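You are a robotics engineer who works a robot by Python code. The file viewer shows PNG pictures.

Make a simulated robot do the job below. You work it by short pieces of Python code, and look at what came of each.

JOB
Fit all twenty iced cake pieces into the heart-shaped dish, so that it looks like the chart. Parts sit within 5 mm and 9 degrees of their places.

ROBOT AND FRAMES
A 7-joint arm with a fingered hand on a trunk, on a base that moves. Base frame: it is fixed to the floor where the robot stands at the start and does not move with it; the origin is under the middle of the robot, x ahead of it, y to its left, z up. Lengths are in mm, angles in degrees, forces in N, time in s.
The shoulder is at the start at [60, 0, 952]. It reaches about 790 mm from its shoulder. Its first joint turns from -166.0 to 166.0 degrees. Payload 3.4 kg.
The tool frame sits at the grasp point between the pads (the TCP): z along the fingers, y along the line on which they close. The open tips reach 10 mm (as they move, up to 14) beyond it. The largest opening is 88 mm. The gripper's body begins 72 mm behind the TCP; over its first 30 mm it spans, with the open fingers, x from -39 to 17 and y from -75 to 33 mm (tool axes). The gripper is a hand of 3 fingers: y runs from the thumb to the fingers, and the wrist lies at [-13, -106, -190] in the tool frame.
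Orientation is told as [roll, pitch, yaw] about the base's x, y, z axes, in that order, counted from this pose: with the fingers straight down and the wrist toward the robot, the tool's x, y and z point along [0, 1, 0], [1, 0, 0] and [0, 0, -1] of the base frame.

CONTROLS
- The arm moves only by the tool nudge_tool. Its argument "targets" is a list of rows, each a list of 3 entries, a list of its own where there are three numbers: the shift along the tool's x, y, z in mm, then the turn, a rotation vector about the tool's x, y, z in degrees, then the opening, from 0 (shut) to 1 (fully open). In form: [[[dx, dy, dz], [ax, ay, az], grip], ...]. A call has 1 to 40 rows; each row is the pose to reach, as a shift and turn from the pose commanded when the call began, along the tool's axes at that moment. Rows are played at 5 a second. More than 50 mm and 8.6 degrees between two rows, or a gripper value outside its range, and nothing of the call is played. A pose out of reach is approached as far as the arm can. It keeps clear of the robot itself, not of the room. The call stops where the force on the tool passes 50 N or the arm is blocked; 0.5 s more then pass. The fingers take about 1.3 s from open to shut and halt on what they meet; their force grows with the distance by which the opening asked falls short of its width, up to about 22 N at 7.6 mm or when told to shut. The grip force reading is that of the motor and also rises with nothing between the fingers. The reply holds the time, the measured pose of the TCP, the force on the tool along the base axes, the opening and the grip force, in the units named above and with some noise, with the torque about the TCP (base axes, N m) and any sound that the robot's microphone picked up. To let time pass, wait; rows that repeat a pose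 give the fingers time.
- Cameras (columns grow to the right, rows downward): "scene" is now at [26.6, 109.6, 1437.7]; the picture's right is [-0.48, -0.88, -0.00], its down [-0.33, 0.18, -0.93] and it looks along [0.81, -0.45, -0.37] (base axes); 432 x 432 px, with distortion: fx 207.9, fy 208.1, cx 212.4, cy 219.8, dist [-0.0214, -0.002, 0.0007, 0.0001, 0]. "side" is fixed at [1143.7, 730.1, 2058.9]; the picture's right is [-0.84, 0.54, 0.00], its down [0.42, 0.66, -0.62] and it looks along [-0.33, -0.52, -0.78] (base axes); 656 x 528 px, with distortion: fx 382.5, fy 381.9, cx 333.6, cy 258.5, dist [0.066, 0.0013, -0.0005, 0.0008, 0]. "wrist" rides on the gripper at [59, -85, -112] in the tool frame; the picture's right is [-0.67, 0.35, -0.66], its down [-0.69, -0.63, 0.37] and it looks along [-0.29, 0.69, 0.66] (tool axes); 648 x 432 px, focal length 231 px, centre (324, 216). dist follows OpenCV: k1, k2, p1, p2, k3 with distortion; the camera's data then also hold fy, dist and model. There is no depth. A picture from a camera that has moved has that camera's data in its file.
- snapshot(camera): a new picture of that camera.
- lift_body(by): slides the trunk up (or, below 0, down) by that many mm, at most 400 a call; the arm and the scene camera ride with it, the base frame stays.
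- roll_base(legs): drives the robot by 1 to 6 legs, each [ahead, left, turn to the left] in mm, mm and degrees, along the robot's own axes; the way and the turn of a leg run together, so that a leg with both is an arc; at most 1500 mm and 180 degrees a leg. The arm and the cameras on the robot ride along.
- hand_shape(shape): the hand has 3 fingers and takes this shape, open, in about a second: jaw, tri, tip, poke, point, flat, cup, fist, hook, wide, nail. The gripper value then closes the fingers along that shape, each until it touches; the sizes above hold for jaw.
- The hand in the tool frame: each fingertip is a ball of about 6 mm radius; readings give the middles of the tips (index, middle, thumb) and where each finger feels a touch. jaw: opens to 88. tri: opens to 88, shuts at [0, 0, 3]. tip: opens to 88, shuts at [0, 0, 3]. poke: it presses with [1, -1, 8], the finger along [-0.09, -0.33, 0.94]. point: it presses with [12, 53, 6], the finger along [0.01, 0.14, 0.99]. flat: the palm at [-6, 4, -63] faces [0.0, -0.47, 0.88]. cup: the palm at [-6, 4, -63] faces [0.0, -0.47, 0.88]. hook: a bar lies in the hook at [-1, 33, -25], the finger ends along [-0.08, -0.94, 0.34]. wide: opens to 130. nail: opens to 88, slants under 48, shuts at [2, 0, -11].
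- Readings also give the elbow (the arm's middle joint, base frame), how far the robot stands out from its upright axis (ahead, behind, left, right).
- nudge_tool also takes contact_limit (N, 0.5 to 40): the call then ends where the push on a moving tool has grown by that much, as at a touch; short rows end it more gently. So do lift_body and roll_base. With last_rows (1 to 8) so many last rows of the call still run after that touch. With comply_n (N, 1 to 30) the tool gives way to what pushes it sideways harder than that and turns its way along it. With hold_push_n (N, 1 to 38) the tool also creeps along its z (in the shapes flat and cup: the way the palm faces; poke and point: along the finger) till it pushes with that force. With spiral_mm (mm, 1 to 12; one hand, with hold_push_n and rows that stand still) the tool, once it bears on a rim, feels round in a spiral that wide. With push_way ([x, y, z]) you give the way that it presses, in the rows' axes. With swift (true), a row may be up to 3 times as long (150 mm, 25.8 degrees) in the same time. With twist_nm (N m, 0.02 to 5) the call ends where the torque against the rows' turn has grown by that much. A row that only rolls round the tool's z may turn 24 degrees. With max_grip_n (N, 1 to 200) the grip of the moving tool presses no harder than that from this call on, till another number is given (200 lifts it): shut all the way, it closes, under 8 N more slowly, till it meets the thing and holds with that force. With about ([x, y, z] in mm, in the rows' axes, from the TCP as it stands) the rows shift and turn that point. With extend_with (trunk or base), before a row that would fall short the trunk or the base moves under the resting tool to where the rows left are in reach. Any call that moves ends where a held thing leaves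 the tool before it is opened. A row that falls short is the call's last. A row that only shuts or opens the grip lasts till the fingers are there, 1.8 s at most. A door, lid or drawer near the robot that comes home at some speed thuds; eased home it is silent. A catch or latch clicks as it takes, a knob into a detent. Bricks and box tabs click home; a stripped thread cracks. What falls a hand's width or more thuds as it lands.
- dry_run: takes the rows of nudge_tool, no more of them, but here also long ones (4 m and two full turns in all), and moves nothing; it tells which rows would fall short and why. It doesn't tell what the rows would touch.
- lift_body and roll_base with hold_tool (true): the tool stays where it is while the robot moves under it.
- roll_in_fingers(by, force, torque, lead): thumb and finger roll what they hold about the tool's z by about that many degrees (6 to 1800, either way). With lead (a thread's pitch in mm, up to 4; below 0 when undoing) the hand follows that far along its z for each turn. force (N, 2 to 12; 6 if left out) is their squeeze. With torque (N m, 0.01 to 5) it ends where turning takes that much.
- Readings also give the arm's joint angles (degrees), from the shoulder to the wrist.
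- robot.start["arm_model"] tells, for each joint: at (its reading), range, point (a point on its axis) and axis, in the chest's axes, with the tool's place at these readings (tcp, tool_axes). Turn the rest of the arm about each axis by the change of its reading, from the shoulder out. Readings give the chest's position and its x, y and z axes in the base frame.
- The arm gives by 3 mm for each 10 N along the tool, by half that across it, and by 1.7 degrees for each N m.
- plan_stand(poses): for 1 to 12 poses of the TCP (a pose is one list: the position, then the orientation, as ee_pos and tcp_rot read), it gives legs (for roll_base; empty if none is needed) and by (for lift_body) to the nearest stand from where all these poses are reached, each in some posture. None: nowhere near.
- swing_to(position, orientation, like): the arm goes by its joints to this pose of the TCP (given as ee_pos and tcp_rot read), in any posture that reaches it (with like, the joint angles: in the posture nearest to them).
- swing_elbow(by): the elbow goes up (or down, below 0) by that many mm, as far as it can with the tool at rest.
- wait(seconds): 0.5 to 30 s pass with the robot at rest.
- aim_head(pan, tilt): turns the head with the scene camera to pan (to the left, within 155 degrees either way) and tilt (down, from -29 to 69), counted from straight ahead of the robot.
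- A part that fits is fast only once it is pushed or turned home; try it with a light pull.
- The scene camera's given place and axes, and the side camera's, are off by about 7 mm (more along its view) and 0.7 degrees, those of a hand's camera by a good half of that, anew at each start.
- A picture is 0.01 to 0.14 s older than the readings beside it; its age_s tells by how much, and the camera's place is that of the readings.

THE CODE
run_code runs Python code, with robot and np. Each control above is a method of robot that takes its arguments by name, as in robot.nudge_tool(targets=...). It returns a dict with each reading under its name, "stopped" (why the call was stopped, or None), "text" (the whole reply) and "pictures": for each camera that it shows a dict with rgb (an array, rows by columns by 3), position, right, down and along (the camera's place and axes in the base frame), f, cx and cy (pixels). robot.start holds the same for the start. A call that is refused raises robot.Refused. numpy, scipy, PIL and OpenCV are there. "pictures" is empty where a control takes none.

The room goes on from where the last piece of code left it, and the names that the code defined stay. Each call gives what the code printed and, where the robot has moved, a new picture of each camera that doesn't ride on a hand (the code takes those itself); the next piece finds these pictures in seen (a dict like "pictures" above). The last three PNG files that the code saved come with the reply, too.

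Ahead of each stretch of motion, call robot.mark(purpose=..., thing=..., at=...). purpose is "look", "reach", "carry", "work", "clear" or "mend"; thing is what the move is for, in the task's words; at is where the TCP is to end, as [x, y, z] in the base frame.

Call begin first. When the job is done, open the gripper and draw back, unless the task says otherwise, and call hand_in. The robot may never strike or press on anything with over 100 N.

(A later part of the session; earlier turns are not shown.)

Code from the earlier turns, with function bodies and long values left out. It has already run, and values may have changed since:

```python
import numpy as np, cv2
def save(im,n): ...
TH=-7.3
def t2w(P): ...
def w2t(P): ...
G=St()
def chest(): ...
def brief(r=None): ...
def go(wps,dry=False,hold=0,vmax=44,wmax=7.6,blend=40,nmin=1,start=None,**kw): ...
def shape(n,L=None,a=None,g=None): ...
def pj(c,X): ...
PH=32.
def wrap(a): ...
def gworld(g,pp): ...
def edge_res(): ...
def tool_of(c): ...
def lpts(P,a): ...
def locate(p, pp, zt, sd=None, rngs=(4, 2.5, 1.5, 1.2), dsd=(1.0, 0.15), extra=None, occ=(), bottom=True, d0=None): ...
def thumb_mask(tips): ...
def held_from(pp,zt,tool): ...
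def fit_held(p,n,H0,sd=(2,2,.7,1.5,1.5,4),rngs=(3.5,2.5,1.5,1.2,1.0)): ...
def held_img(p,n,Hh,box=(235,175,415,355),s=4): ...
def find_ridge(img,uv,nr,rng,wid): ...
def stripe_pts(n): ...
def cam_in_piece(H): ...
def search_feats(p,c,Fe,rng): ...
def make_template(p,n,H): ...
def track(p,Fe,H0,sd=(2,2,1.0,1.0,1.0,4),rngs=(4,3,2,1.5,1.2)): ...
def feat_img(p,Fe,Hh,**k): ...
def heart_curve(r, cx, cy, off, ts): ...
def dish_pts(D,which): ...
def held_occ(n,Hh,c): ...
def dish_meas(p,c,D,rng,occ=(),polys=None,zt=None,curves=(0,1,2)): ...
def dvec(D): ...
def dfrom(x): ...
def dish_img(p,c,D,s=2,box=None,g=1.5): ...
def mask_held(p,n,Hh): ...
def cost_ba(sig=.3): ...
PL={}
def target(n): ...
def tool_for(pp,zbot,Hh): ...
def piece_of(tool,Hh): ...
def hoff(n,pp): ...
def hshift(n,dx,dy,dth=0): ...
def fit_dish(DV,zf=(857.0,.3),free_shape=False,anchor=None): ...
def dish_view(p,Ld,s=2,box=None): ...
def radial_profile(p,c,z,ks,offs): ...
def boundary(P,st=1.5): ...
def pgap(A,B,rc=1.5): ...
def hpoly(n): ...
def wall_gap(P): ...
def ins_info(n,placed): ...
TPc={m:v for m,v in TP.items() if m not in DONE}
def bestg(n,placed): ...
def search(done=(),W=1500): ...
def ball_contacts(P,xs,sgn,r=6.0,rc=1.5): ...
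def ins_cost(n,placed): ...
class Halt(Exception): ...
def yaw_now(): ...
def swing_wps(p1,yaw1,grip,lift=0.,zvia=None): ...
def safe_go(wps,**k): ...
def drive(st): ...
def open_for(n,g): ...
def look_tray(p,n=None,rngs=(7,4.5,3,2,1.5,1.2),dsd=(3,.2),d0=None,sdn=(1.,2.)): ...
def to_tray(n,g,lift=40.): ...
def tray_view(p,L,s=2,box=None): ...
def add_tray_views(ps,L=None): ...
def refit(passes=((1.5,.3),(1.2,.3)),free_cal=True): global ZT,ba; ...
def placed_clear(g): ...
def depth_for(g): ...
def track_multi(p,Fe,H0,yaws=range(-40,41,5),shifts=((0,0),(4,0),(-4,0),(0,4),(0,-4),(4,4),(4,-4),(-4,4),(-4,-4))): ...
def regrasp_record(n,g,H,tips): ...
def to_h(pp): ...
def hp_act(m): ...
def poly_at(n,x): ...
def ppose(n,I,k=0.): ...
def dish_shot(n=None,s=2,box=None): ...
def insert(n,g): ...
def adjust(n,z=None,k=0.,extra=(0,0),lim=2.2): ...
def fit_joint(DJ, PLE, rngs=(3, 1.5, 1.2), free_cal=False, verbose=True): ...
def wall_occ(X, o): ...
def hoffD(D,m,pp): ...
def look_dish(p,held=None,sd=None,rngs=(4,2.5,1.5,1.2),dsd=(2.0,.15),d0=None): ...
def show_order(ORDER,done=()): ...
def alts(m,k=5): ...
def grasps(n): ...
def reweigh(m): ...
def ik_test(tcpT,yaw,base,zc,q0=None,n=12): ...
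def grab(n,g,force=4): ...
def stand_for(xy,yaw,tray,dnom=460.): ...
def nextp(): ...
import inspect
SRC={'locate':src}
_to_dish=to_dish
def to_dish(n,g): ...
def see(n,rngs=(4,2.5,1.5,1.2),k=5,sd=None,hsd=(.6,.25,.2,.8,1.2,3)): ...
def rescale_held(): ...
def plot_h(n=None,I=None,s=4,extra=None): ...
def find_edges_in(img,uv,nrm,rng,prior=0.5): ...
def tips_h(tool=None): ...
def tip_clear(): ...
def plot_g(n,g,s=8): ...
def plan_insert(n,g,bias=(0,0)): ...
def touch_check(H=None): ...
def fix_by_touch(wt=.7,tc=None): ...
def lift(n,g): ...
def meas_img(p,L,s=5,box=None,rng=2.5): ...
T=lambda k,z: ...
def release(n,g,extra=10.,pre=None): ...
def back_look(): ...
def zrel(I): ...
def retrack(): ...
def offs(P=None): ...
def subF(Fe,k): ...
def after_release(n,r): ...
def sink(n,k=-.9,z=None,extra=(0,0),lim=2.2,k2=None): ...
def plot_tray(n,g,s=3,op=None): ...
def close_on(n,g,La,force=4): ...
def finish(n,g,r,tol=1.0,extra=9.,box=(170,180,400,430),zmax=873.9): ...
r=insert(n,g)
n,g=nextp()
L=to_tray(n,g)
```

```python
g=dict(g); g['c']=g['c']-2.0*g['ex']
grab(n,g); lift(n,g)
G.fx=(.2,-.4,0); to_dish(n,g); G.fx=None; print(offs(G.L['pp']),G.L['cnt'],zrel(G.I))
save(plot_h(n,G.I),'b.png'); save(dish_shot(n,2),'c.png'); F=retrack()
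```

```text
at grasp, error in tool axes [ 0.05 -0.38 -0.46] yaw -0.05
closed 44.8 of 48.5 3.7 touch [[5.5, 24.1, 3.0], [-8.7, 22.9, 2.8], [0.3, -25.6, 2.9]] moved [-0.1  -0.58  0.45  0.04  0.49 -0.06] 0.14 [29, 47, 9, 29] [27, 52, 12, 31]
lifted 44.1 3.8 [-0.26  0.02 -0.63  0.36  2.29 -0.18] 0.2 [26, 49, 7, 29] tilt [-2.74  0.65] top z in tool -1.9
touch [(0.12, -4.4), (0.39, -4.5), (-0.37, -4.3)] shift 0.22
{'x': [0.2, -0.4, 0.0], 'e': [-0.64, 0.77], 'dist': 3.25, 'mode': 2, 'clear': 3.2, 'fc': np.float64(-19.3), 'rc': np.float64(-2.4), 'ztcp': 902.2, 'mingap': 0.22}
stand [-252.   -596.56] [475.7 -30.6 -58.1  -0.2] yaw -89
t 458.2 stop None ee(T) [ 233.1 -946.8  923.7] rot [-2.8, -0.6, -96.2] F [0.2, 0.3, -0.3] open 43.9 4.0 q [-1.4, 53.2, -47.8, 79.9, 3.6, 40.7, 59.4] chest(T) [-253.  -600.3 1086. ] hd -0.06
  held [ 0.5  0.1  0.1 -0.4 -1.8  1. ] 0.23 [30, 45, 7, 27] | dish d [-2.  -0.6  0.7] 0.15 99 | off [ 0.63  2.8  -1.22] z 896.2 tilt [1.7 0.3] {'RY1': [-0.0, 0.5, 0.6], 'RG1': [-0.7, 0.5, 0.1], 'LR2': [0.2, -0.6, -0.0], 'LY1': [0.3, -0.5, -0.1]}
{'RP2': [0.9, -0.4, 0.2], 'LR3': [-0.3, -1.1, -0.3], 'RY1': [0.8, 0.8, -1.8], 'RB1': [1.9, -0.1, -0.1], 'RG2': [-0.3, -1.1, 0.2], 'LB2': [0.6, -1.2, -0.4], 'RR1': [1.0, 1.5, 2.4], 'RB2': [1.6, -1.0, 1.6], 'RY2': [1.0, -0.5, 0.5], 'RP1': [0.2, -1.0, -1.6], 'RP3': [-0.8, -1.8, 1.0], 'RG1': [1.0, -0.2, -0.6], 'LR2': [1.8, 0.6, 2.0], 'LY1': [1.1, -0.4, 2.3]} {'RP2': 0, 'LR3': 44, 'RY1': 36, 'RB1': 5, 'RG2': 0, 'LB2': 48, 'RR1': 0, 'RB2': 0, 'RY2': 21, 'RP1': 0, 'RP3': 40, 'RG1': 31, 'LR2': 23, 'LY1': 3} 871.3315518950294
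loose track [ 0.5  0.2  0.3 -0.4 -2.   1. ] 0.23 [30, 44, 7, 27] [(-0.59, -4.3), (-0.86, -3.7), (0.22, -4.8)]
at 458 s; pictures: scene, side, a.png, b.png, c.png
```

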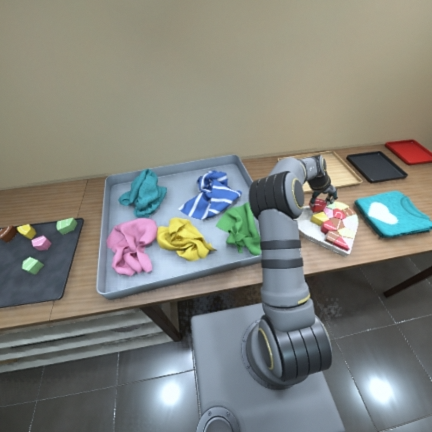

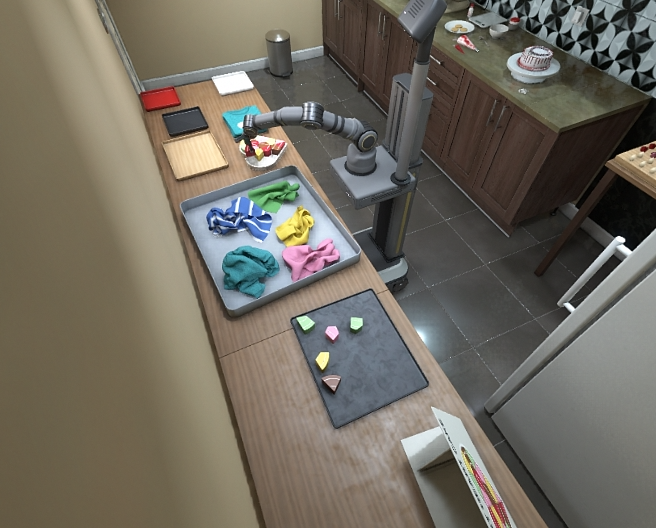

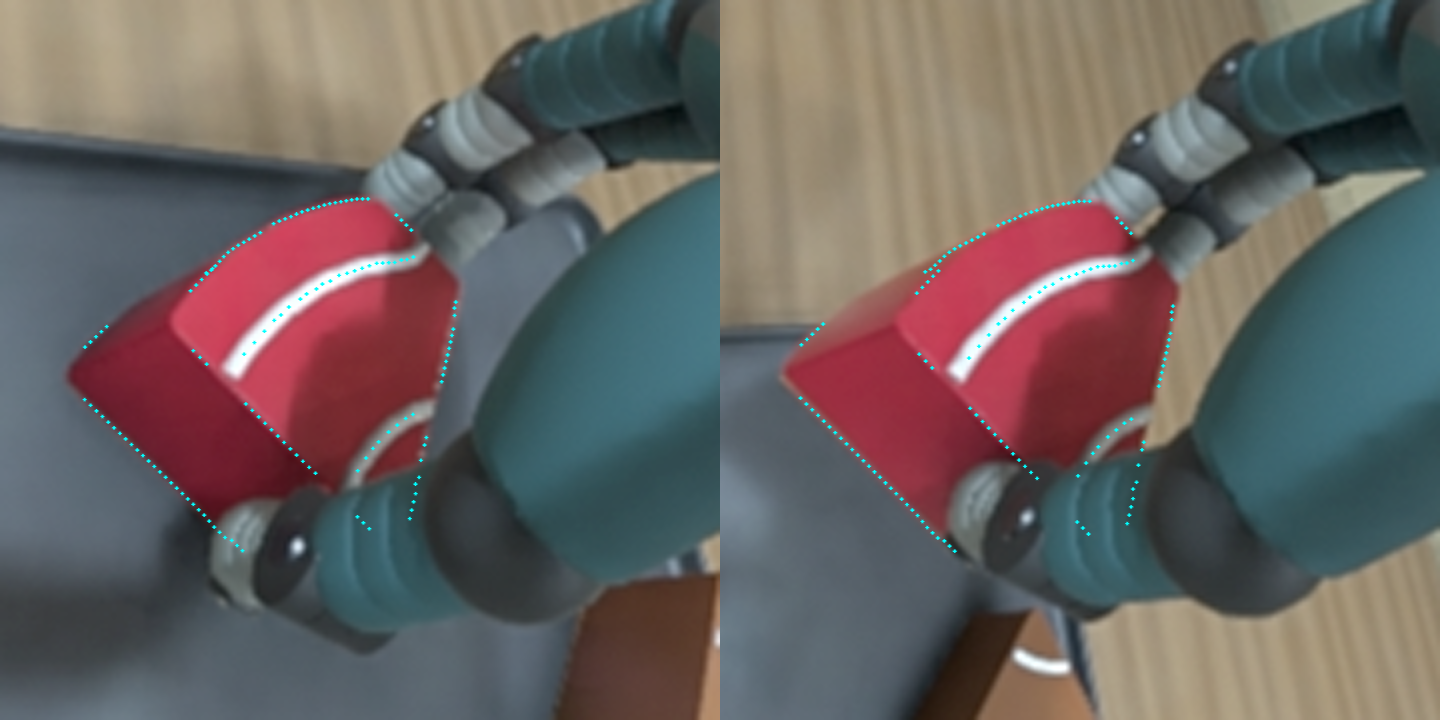

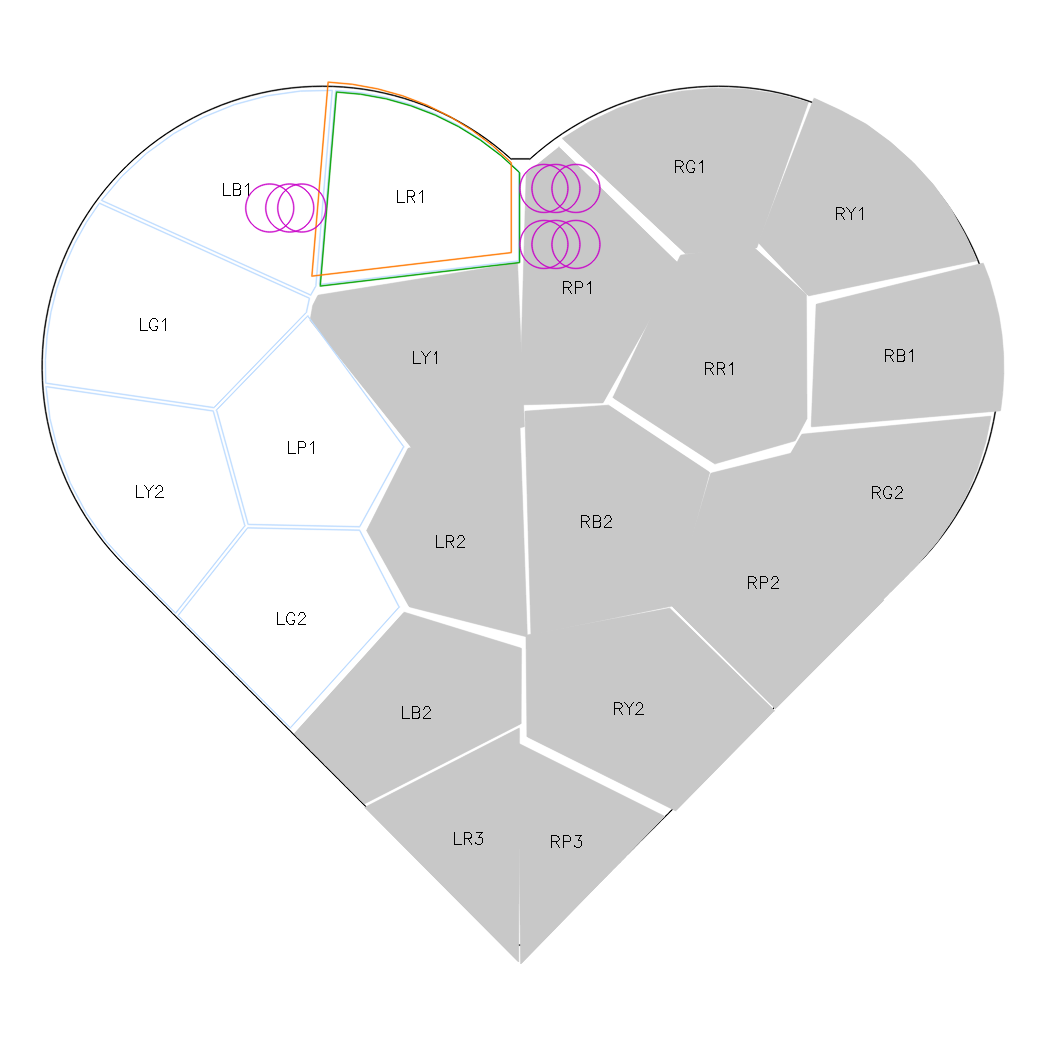

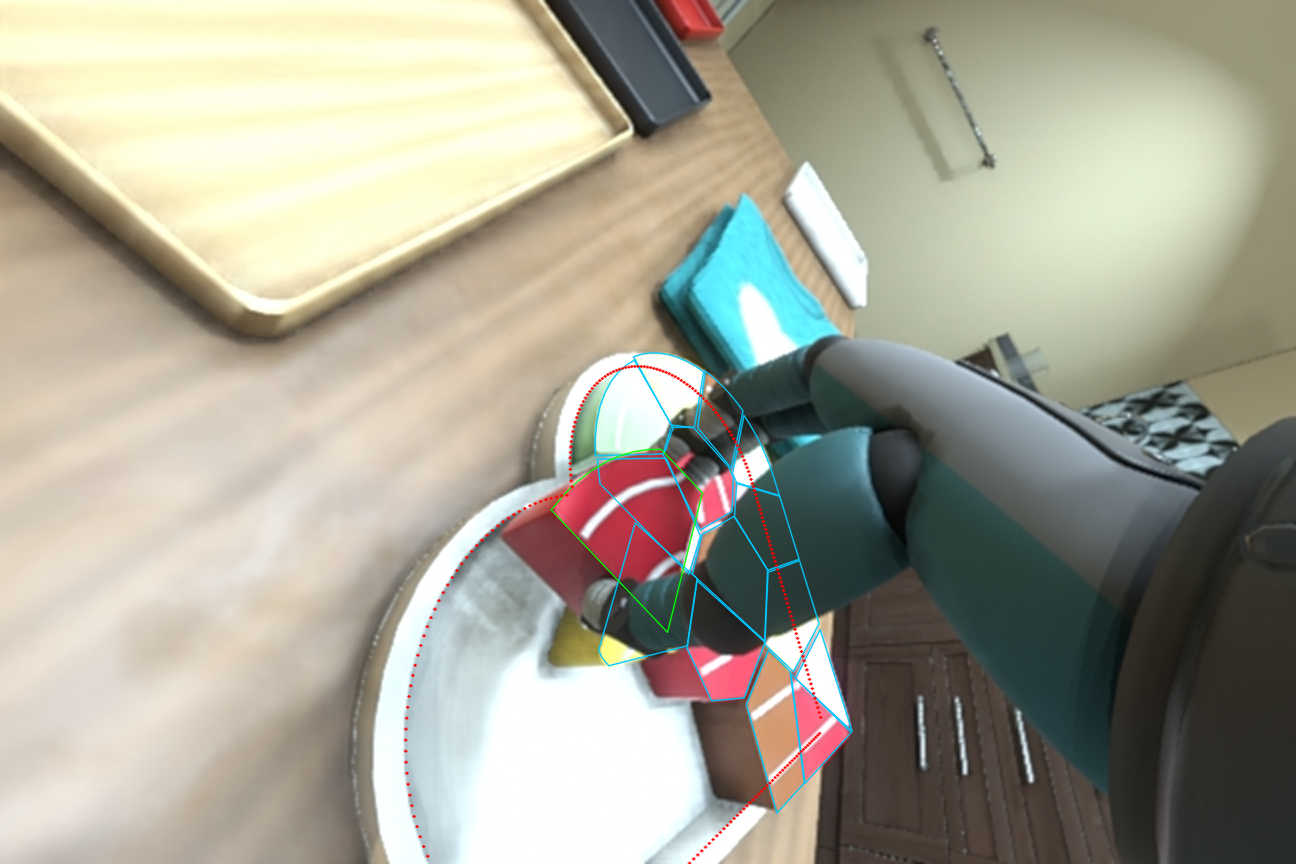

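```python
def wire(p,H,sc=1.,box=(235,205,365,325),s=6):
    S=shape(G.n)*sc; c=cam_in_piece(H); im=cv2.resize(p['rgb'][box[1]:box[3],box[0]:box[2]],None,fx=s,fy=s,interpolation=cv2.INTER_CUBIC)
    tf=lambda X:np.round(((pj(c,X)-box[:2]+.5)*s-.5)*16).astype(np.int32)
    for z,col in ((0,(0,255,0)),(-PH*sc,(0,255,255))): cv2.polylines(im,[tf(np.c_[S,np.full(len(S),z)])],True,col,1,cv2.LINE_AA,4)
    return im
save(np.hstack([wire(G.wa,G.Ha),wire(G.p,G.H,.993)]),'a.png'); print(np.degrees(G.Ha[1][:2,2]),np.degrees(G.H[1][:2,2]))
```

```text
[0.04 0.24] [-0.93  0.17]
at 458 s; pictures: a.png
```

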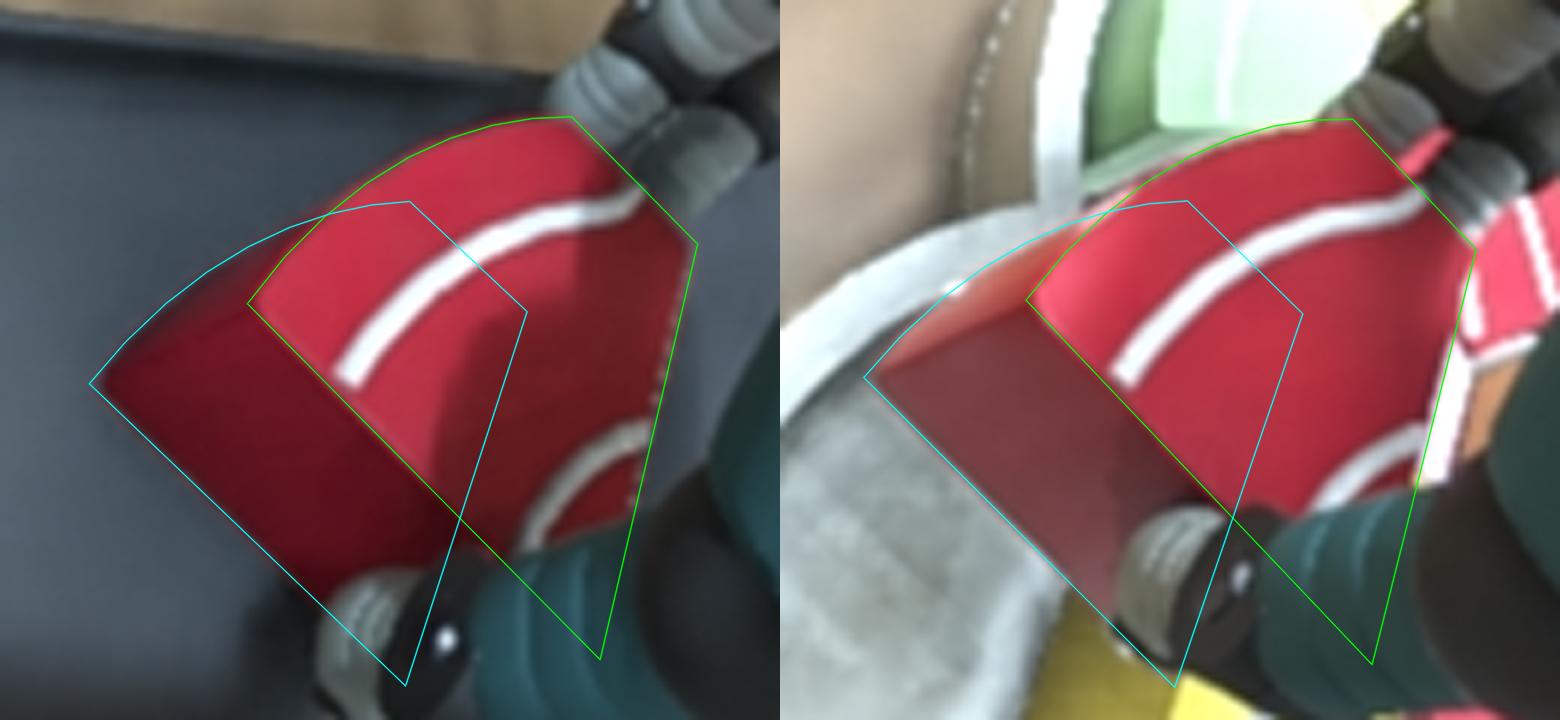

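```python
G.H0=G.H; G.I['x']=np.array([.3,-.5,.3]); G.I['dist']=3.8
r=insert(n,g); brief(); tip_clear(); save(dish_shot(n,4,(160,170,420,432)),'a.png')
```

```text
stop: None [-0.8, 0.0, -1.2] zr 871.3
  held [-0.4  0.1 -0.1  0.7 -0.5 -0.9] 0.18 [30, 40, 8, 29] | dish d [-0.3 -0.8  0.8] 0.16 88 | off [-0.72 -1.34  1.3 ] z 877.9 tilt [ 0.4 -0.5] {'RG1': [-0.6, 0.3, 0.1], 'LR2': [0.3, -0.5, 0.1]}
t 460.0 stop None ee(T) [ 228.2 -945.9  906.2] rot [-1.1, -0.4, -94.8] F [-0.8, 0.0, -1.2] open 43.9 4.2 q [-1.3, 53.0, -46.6, 83.9, 4.3, 34.9, 58.7] chest(T) [-253.  -600.3 1086. ] hd -0.05
index [  4.  193.1] z 903.9 {'RP1': -8.5, 'RG1': 7.6} wall 6.0
middle [  3.4 179.3] z 904.1 {'RP1': -8.3, 'LY1': 0.6} wall 18.9
thumb [-52.7 186.9] z 904.5 {} wall 31.0
at 460 s; pictures: scene, side, a.png
```

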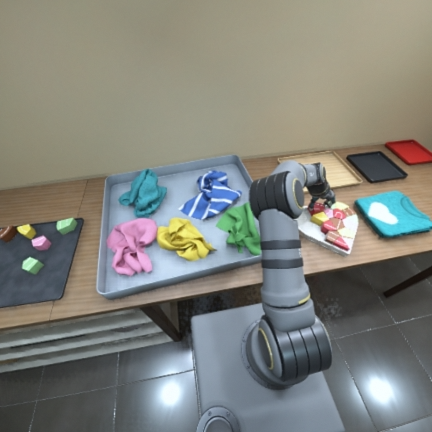

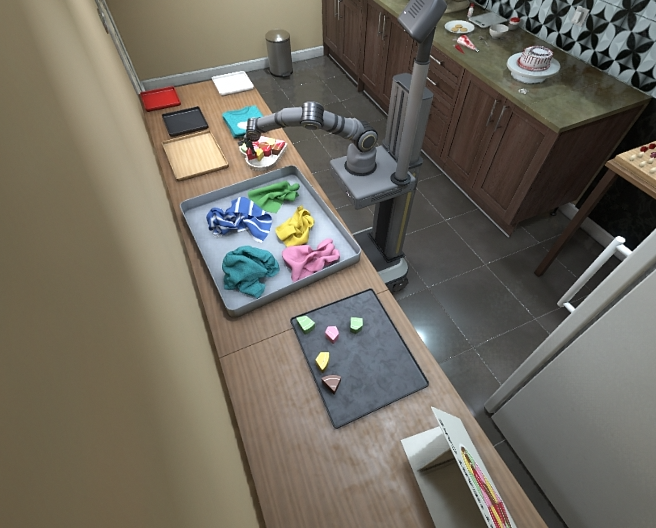

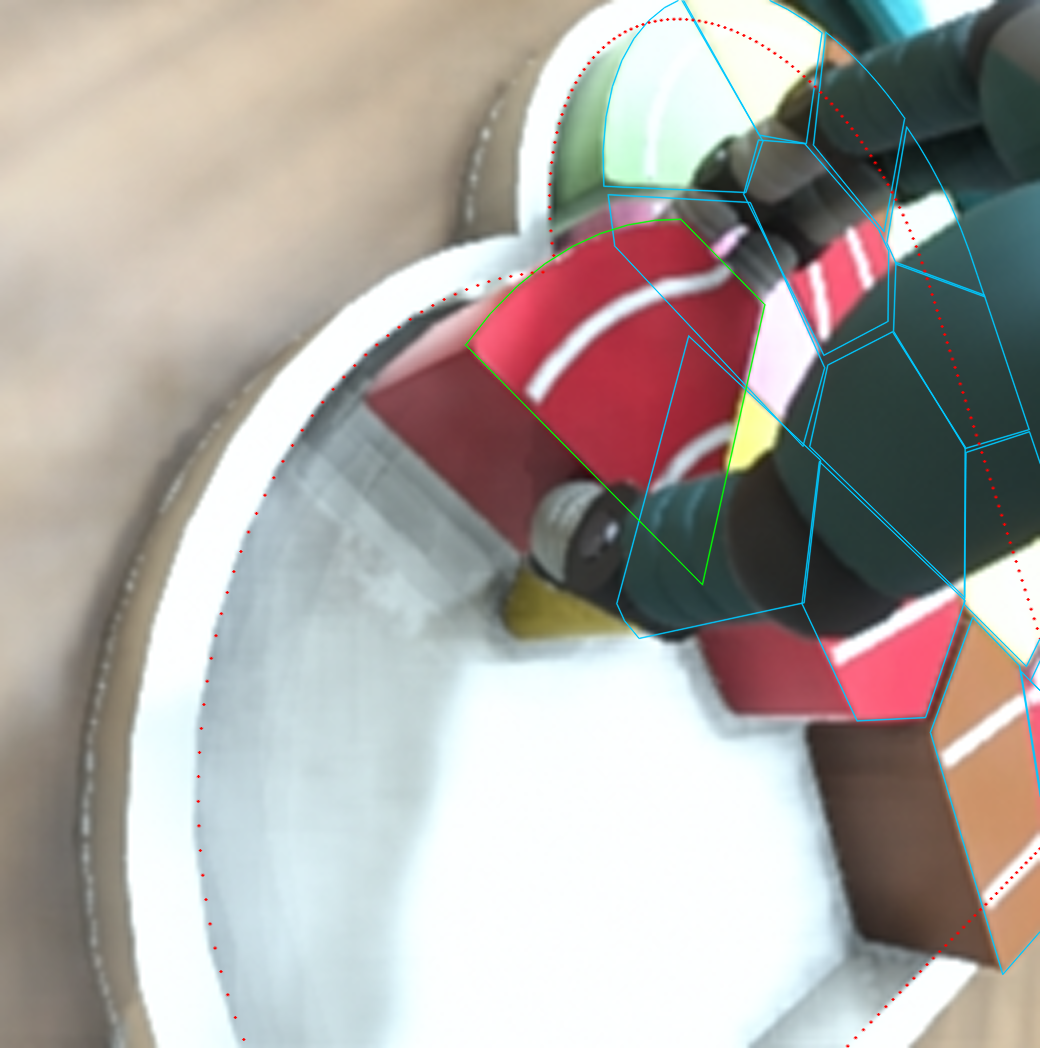

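```python
G.I['x']=np.array([.5,-.4,.3]); r=sink(n,0.,871.2); finish(n,g,r,box=(160,170,420,432))
```

```text
stop: None [-0.3, 0.2, 1.3] zr 871.2
  held [-0.3  0.1 -0.1  0.9 -1.2 -0.6] 0.17 [30, 43, 9, 29] | dish d [-0.5 -0.1  0.5] 0.14 82 | off [ 1.05 -0.6   0.1 ] z 871.4 tilt [ 0.7 -0.5] {'RG1': [-0.7, 0.2, -0.5]}
t 461.7 stop None ee(T) [ 229.2 -945.7  899.9] rot [-0.6, -0.6, -95.6] F [-0.3, 0.2, 1.3] open 43.9 3.9 q [-1.1, 54.2, -46.6, 83.5, 4.8, 34.4, 60.0] chest(T) [-253.1 -600.2 1086. ] hd -0.05
index [  5.8 193.4] z 897.5 {'RP1': -10.4, 'RG1': 6.1} wall 7.1
middle [  5.  179.6] z 897.6 {'RP1': -10.0, 'LY1': 1.9} wall 19.0
thumb [-51.  188.1] z 897.9 {} wall 29.9
released LR1 touch [[8.9, 35.3, 8.8], [-5.1, 32.4, 10.1], None] track [ 1.35 -1.68  1.59] off [ 1.28 -1.74  1.47] z 859.1 tilt [1.1 1. ] 0.17 [0, 50, 0, 30]
{'RP2': [0.9, -0.4, 0.2], 'LR3': [-0.3, -1.0, 0.2], 'RY1': [0.9, 0.7, -1.6], 'RB1': [2.0, -0.1, -0.2], 'RG2': [-0.3, -1.1, 0.2], 'LB2': [0.6, -1.1, -0.4], 'RR1': [0.9, 1.5, 2.4], 'RB2': [1.6, -1.0, 1.6], 'RY2': [1.0, -0.4, 0.7], 'RP1': [0.8, -0.9, -1.7], 'RP3': [-0.8, -1.6, 1.0], 'RG1': [1.2, 0.0, -0.8], 'LR2': [1.7, 0.6, 2.1], 'LY1': [0.4, -1.3, 2.1], 'LR1': [1.3, -1.7, 1.5]}
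at 463 s; pictures: scene, side, b.png, a.png
```

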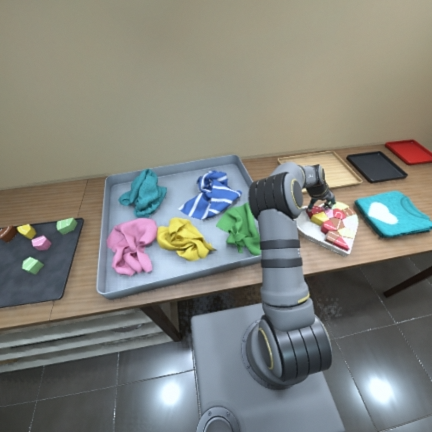

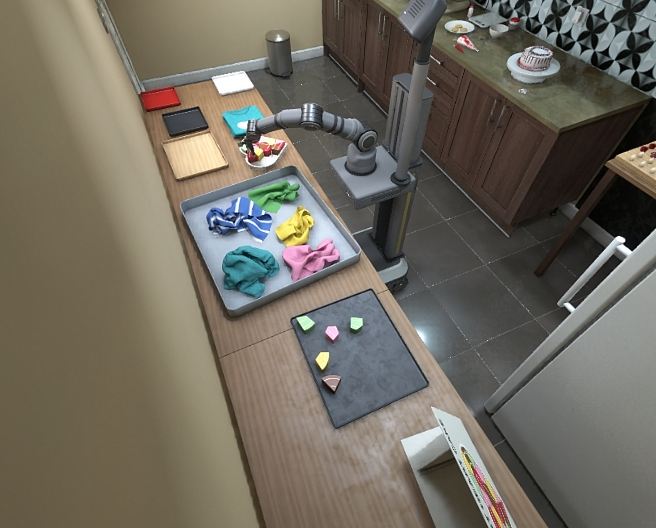

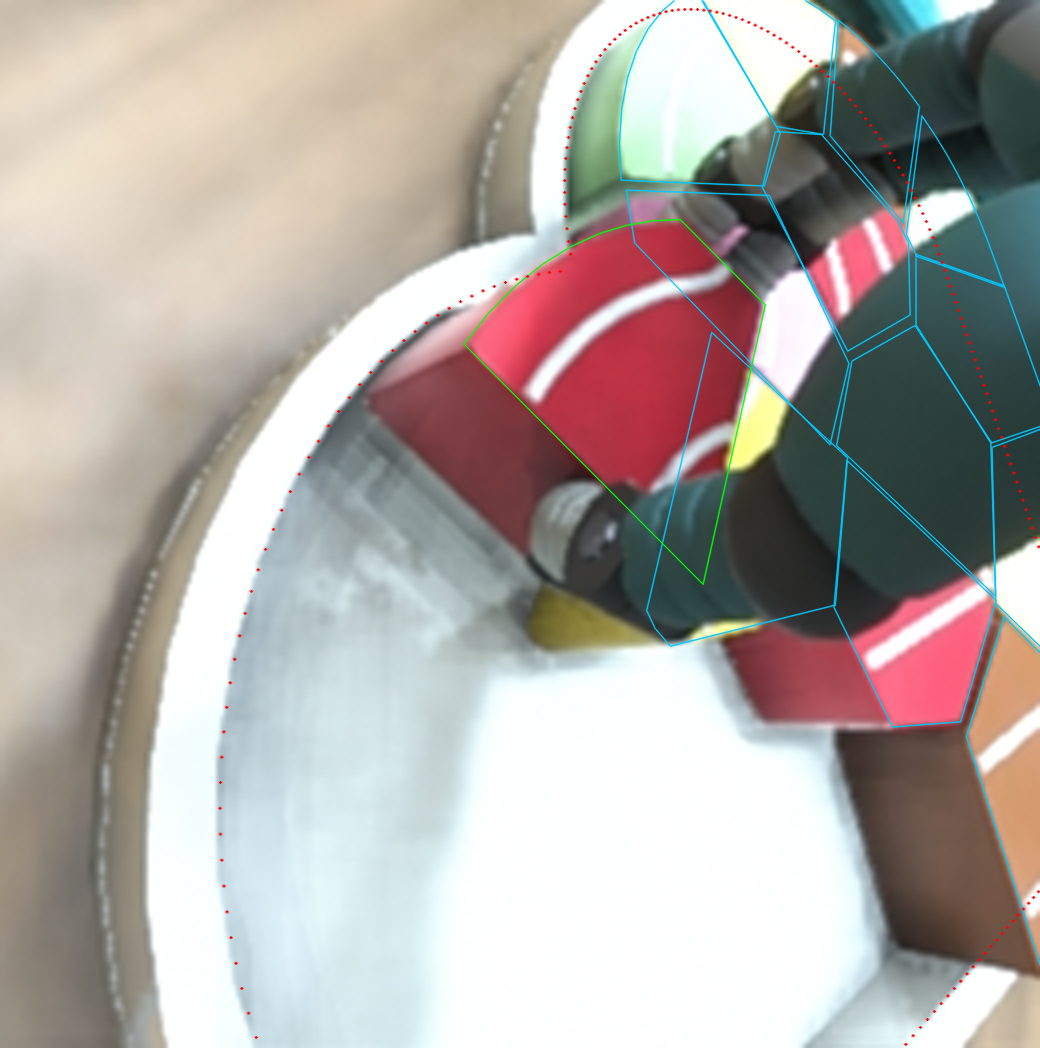

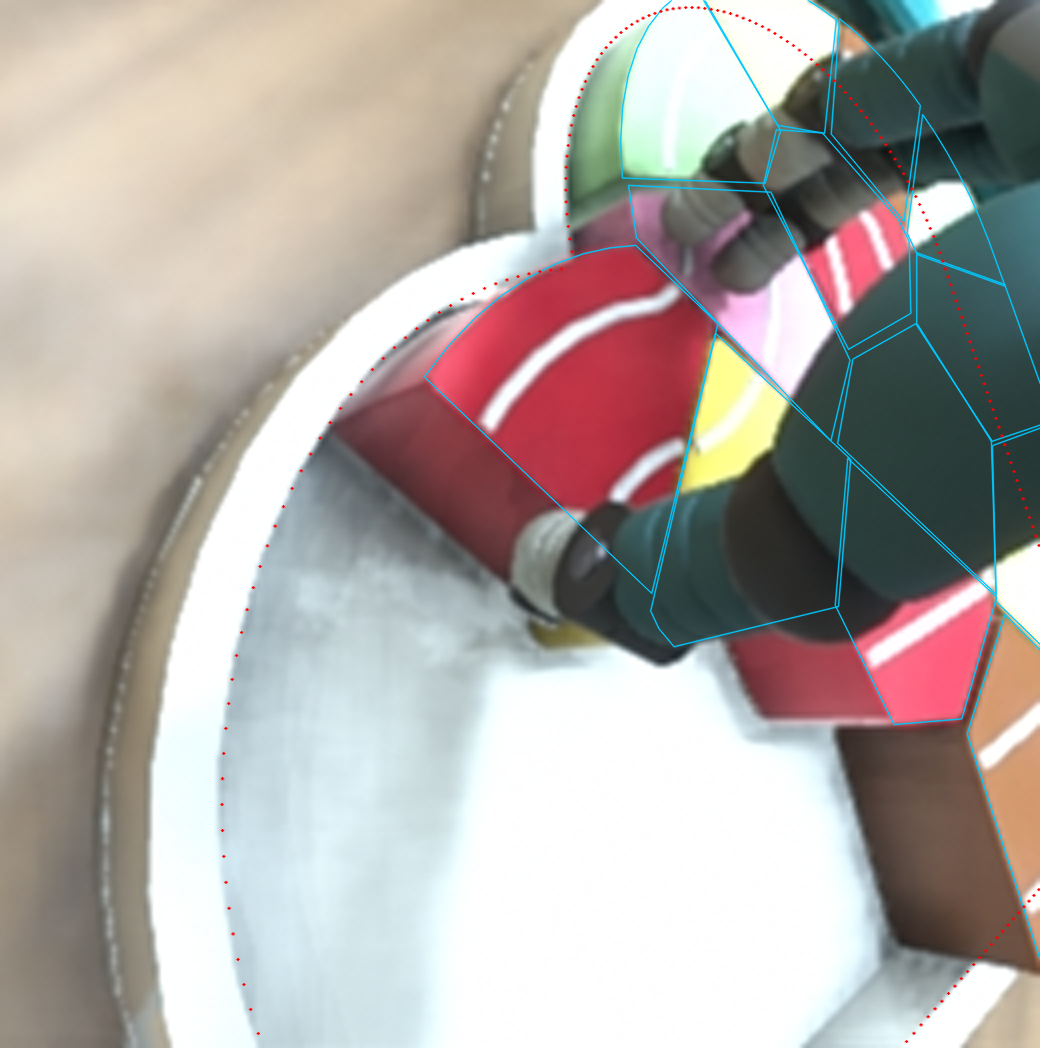

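```python
n,g=nextp(); alts(n,10); print({k:v for k,v in g.items() if k in ('ph','off','ang','f1','fa','w','y0','y1')}, w2t(np.r_[TPc[n][:2],0]))
save(plot_g(n,g,5),'c.png'); save(plot_tray(n,g,2),'a.png')
xy1,_=gworld(g,target(n)); t1=w2t(np.r_[xy1,0]); print(t1)
for base in [(-250,-1000),(-250,-1100),(-250,-1180),(-250,-1260)]:
    for zc in (1085,1110):
        print(base,zc,[ik_test(np.r_[t1[:2],z],g['y1'],base,zc,n=8) for z in (886,960)])
```

```text
LB1 q 24 ph 252.0 w 46 (-5, -6, -19) 0.8 17 off 5.0 yaw 26 163 yc 25
    LB1 q 29 ph 96.0 w 39 (23, 10, 30) 0.0 21 off 6.0 yaw -130 7 yc 801.5
    LB1 q 30 ph 351.0 w 51 (6, 5, 30) 0.29 26 off -1.0 yaw 125 -98 yc 345.7
    LB1 q 34 ph 144.0 w 45 (-18, -32, -32) 1.0 26 off -4.0 yaw -82 55 yc 173.5
    LB1 q 35 ph 69.0 w 46 (21, -62, 4) 0.79 20 off -9.0 yaw -157 -20 yc 1013.2
    LB1 q 39 ph 117.0 w 52 (2, -11, 0) 0.79 6 off -3.0 yaw -109 28 yc 546.0
    LB1 q 43 ph 273.0 w 41 (-28, -26, -18) 1.0 36 off -4.0 yaw 47 -176 yc 128.9
    LB1 q 44 ph 24.0 w 46 (-30, -29, -43) 1.0 37 off -5.0 yaw 158 -65 yc 753.0
    LB1 q 44 ph 327.0 w 52 (30, -58, 13) 0.66 21 off -10.0 yaw 101 -122 yc 158.6
    LB1 q 45 ph 168.0 w 50 (-27, -41, -8) 1.0 34 off -2.0 yaw -58 79 yc 39.3
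{'ph': np.float64(252.0), 'w': np.float64(46.29192396254258), 'ang': (-5, -6, -19), 'off': np.float64(5.0), 'f1': 0.8, 'fa': 17, 'y0': 26.21100580866414, 'y1': 163.3769503966672} [351.66 255.08   0.  ]
{'LG1': 181.0, 'LP1': 104.8, 'LY2': 45.3, 'LG2': 149.2}
[ 236.83 -905.91    0.  ]
(-250, -1000) 1085 [(17, array([  -4.,   61.,    8.,   56.,    9.,   97., -155.])), (10, array([  -4.,   54.,    9.,   54.,    9.,  105., -152.]))]
(-250, -1000) 1110 [(20, array([  10.,   69.,   38.,   56.,  -16.,   95., -144.])), (13, array([  -4.,   56.,    9.,   55.,    9.,  102., -153.]))]
(-250, -1100) 1085 [(14, array([  -5.,   73.,   37.,   40.,  -11.,  101., -135.])), (6, array([ -16.,   63.,    8.,   37.,   15.,  109., -141.]))]
(-250, -1100) 1110 [(17, array([  -7.,   75.,   34.,   40.,   -9.,   98., -137.])), (9, array([ -16.,   65.,    8.,   39.,   15.,  106., -142.]))]
(-250, -1180) 1085 [None, None]
(-250, -1180) 1110 [None, None]
(-250, -1260) 1085 [None, None]
(-250, -1260) 1110 [None, None]
at 463 s; pictures: c.png, a.png
```

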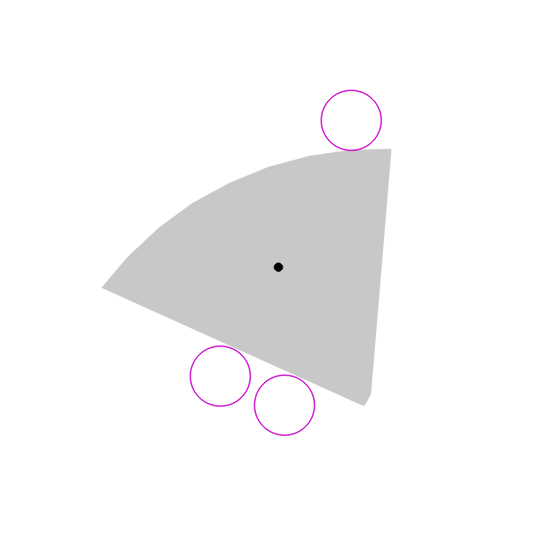

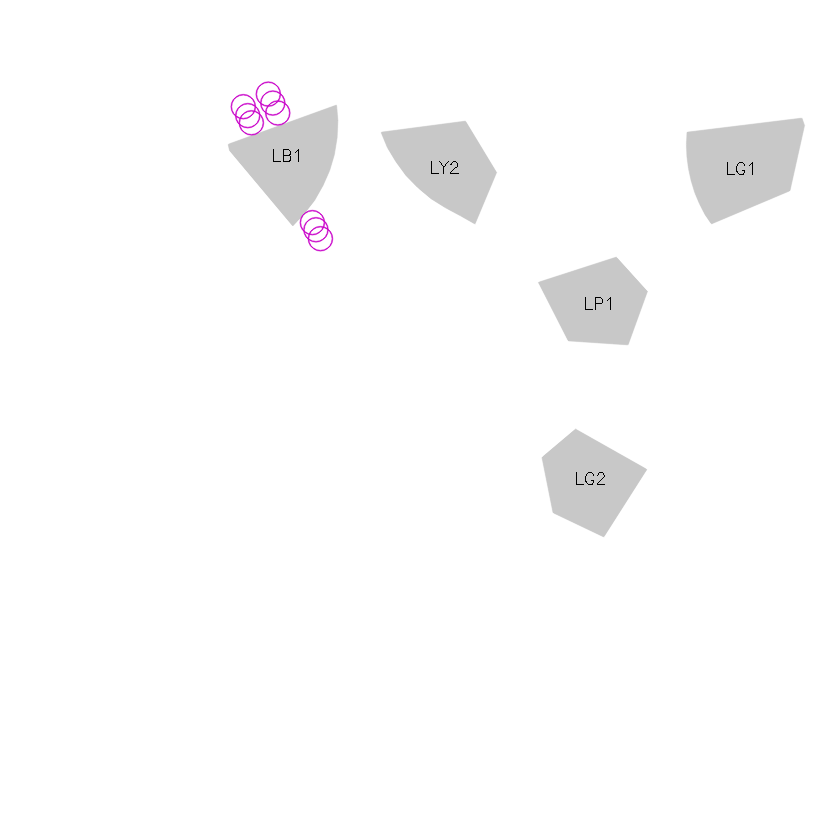

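```python
src=inspect.getsource(_to_dish).replace("def to_dish","def _to_dish").replace("np.r_[pt[:2],1000]","np.r_[pt[:2],G.zh]"); SRC['_to_dish']=src; exec(src); G.zh=1000
L=to_tray(n,g)
save(tray_view(G.hov,L),'a.png'); Lb=back_look()
```

```text
stand [-252.     29.13] [478.7  20.7   5.5  -0.9]
t 472.3 stop None ee(T) [344.9 257.  914.5] rot [0.1, -0.2, 18.9] F [0.2, 0.0, 0.1] open 53.9 0.1 q [-19.3, 43.3, 1.2, 80.9, 8.9, 19.0, -13.4] chest(T) [-254.3   30.3 1084.4] hd 0.36
d [ 0.38  1.41 -0.42  0.12  0.12 -0.01] med 0.12 piece [-0.31 -0.17 -0.1 ] [0.37 0.33 0.32] 76 0.09789187387938963
{'RP2': 0, 'LR3': 0, 'RY1': 0, 'RB1': 0, 'RG2': 0, 'LB2': 0, 'RR1': 0, 'RB2': 0, 'RY2': 0, 'RP1': 0, 'RP3': 0, 'RG1': 0, 'LR2': 0, 'LY1': 0, 'LR1': 0} 0 {'RP2': [0.9, -0.4, 0.2], 'LR3': [-0.3, -1.0, 0.2], 'RY1': [0.9, 0.7, -1.6], 'RB1': [2.0, -0.1, -0.2], 'RG2': [-0.3, -1.1, 0.2], 'LB2': [0.6, -1.1, -0.4], 'RR1': [0.9, 1.5, 2.4], 'RB2': [1.6, -1.0, 1.6], 'RY2': [1.0, -0.4, 0.7], 'RP1': [0.8, -0.9, -1.7], 'RP3': [-0.8, -1.6, 1.0], 'RG1': [1.2, 0.0, -0.8], 'LR2': [1.7, 0.6, 2.1], 'LY1': [0.4, -1.3, 2.1], 'LR1': [1.3, -1.7, 1.5]}
at 472 s; pictures: scene, side, a.png
```

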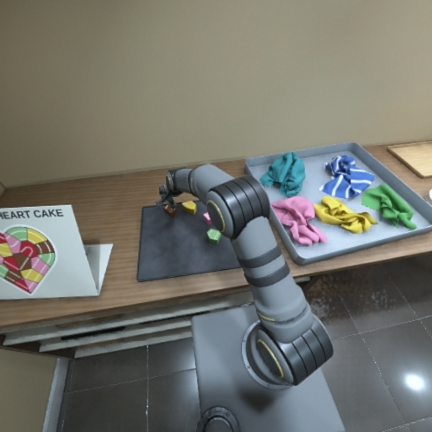

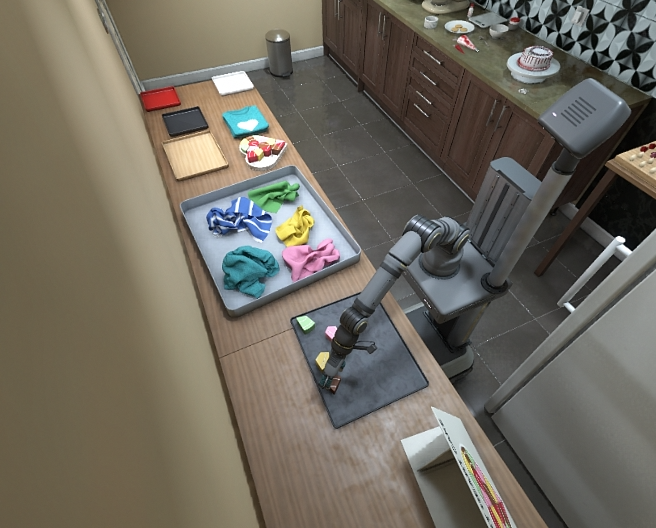

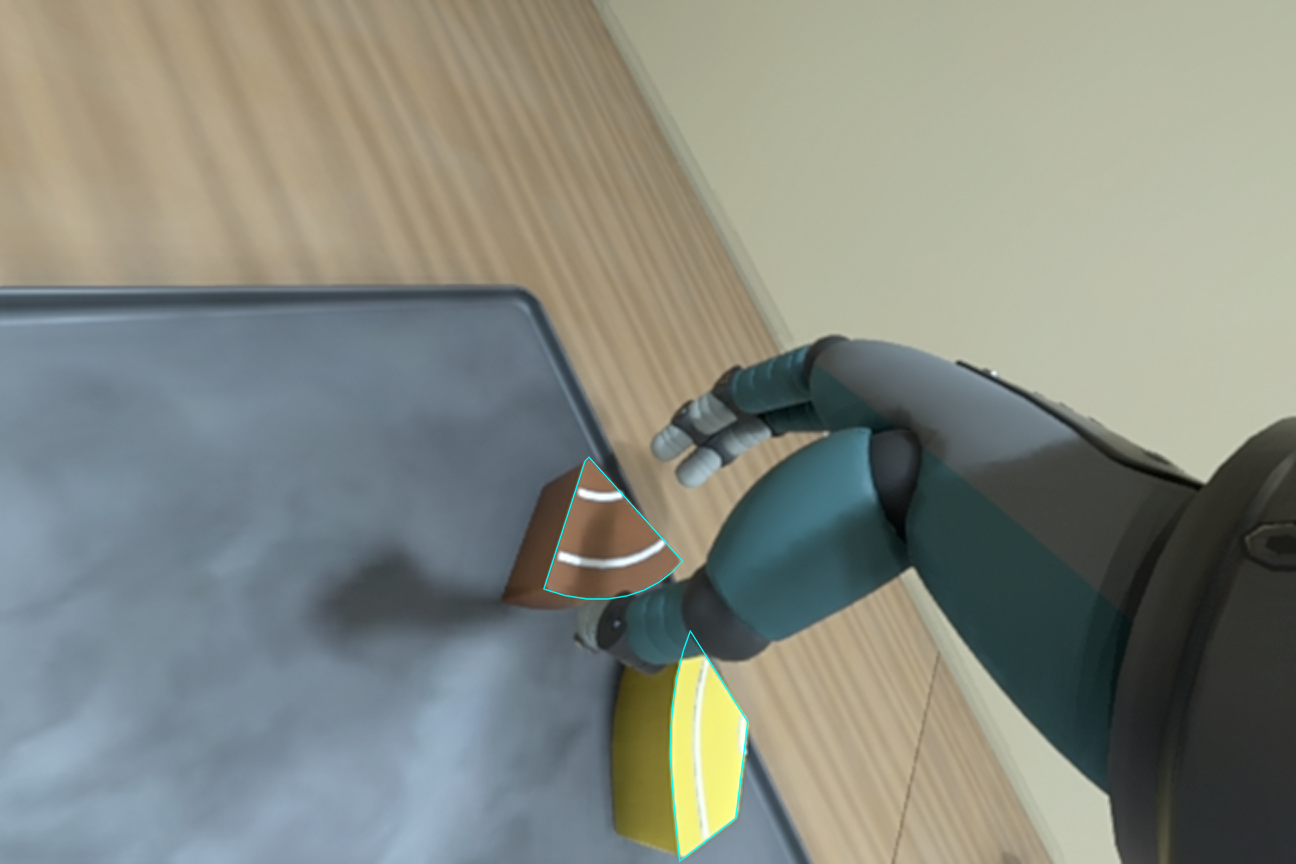

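```python
grab(n,g); lift(n,g)
G.fx=None; I=plan_insert(n,g); print(I,zrel(I)); save(plot_h(n,I),'b.png')
# reach test of the swing as it will be at the dish stand (same arm motion, relative to the base)
pt,Rt=tool_for(ppose(n,I,I['dist']),896,G.H); y1=g['y1']+float(wrap(np.degrees(np.arctan2(Rt[1,1],Rt[0,1]))-TH-g['y1'])); c=chest()[0]; print(y1)
for st in [(-250,-960),(-250,-1000),(-250,-1040),(-250,-1080)]:
    sh=np.r_[c[:2]-t2w([st[0],st[1],0])[:2],0]
    for zh in (985,965):
        wps=swing_wps(np.r_[pt[:2],zh]+sh,y1,0.)+[(pt+sh,Rt,0.),(pt+sh-[0,0,38],Rt,0.)]
        print(st,zh,go(wps,dry=True,blend=45)['text'][:200])
```

```text
at grasp, error in tool axes [-0.04  0.25  0.07] yaw 0.38
closed 38.3 of 46.3 4.1 touch [[5.6, 21.4, 3.3], [-8.0, 17.8, 2.3], [2.1, -22.7, 2.9]] moved [ 1.5  -1.96 -0.08 -0.18 -0.18  4.49] 0.1 [41, 43, 15, 27] [41, 52, 30, 27]
lifted 37.7 3.9 [ 0.19 -0.55 -0.12  0.21 -0.96 -0.01] 0.1 [40, 43, 15, 27] tilt [1.08 0.34] top z in tool -2.4
touch [(-0.93, -4.9), (0.05, -5.9), (-1.26, -4.3)] shift 0.29
{'x': array([0., 0., 0.]), 'e': array([-0.64,  0.77]), 'dist': 3.25, 'mode': 2, 'clear': 4.0, 'fc': np.float64(5.9), 'rc': np.float64(-22.2), 'ztcp': 885.0, 'mingap': 0.69} 858.6917569485008
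167.45847371304797
(-250, -960) 985 every row is in reach
fingertips at the last pose, as now bent (base frame): [[754.0, 217.0, 883.0], [761.0, 229.0, 882.0], [805.0, 204.0, 883.0]]
(-250, -960) 965 every row is in reach
fingertips at the last pose, as now bent (base frame): [[754.0, 217.0, 883.0], [761.0, 229.0, 882.0], [805.0, 204.0, 883.0]]
(-250, -1000) 985 every row is in reach
fingertips at the last pose, as now bent (base frame): [[759.0, 256.0, 883.0], [766.0, 269.0, 882.0], [810.0, 244.0, 883.0]]
(-250, -1000) 965 every row is in reach
fingertips at the last pose, as now bent (base frame): [[759.0, 256.0, 883.0], [766.0, 269.0, 882.0], [810.0, 244.0, 883.0]]
(-250, -1040) 985 every row is in reach
fingertips at the last pose, as now bent (base frame): [[764.0, 296.0, 883.0], [771.0, 309.0, 882.0], [815.0, 283.0, 883.0]]
(-250, -1040) 965 every row is in reach
fingertips at the last pose, as now bent (base frame): [[764.0, 296.0, 883.0], [771.0, 309.0, 882.0], [815.0, 283.0, 883.0]]
(-250, -1080) 985 every row is in reach
fingertips at the last pose, as now bent (base frame): [[769.0, 336.0, 883.0], [776.0, 348.0, 882.0], [820.0, 323.0, 883.0]]
(-250, -1080) 965 every row is in reach
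fingertips at the last pose, as now bent (base frame): [[769.0, 336.0, 883.0], [776.0, 348.0, 882.0], [820.0, 323.0, 883.0]]
at 477 s; pictures: scene, side, a.png, b.png
```

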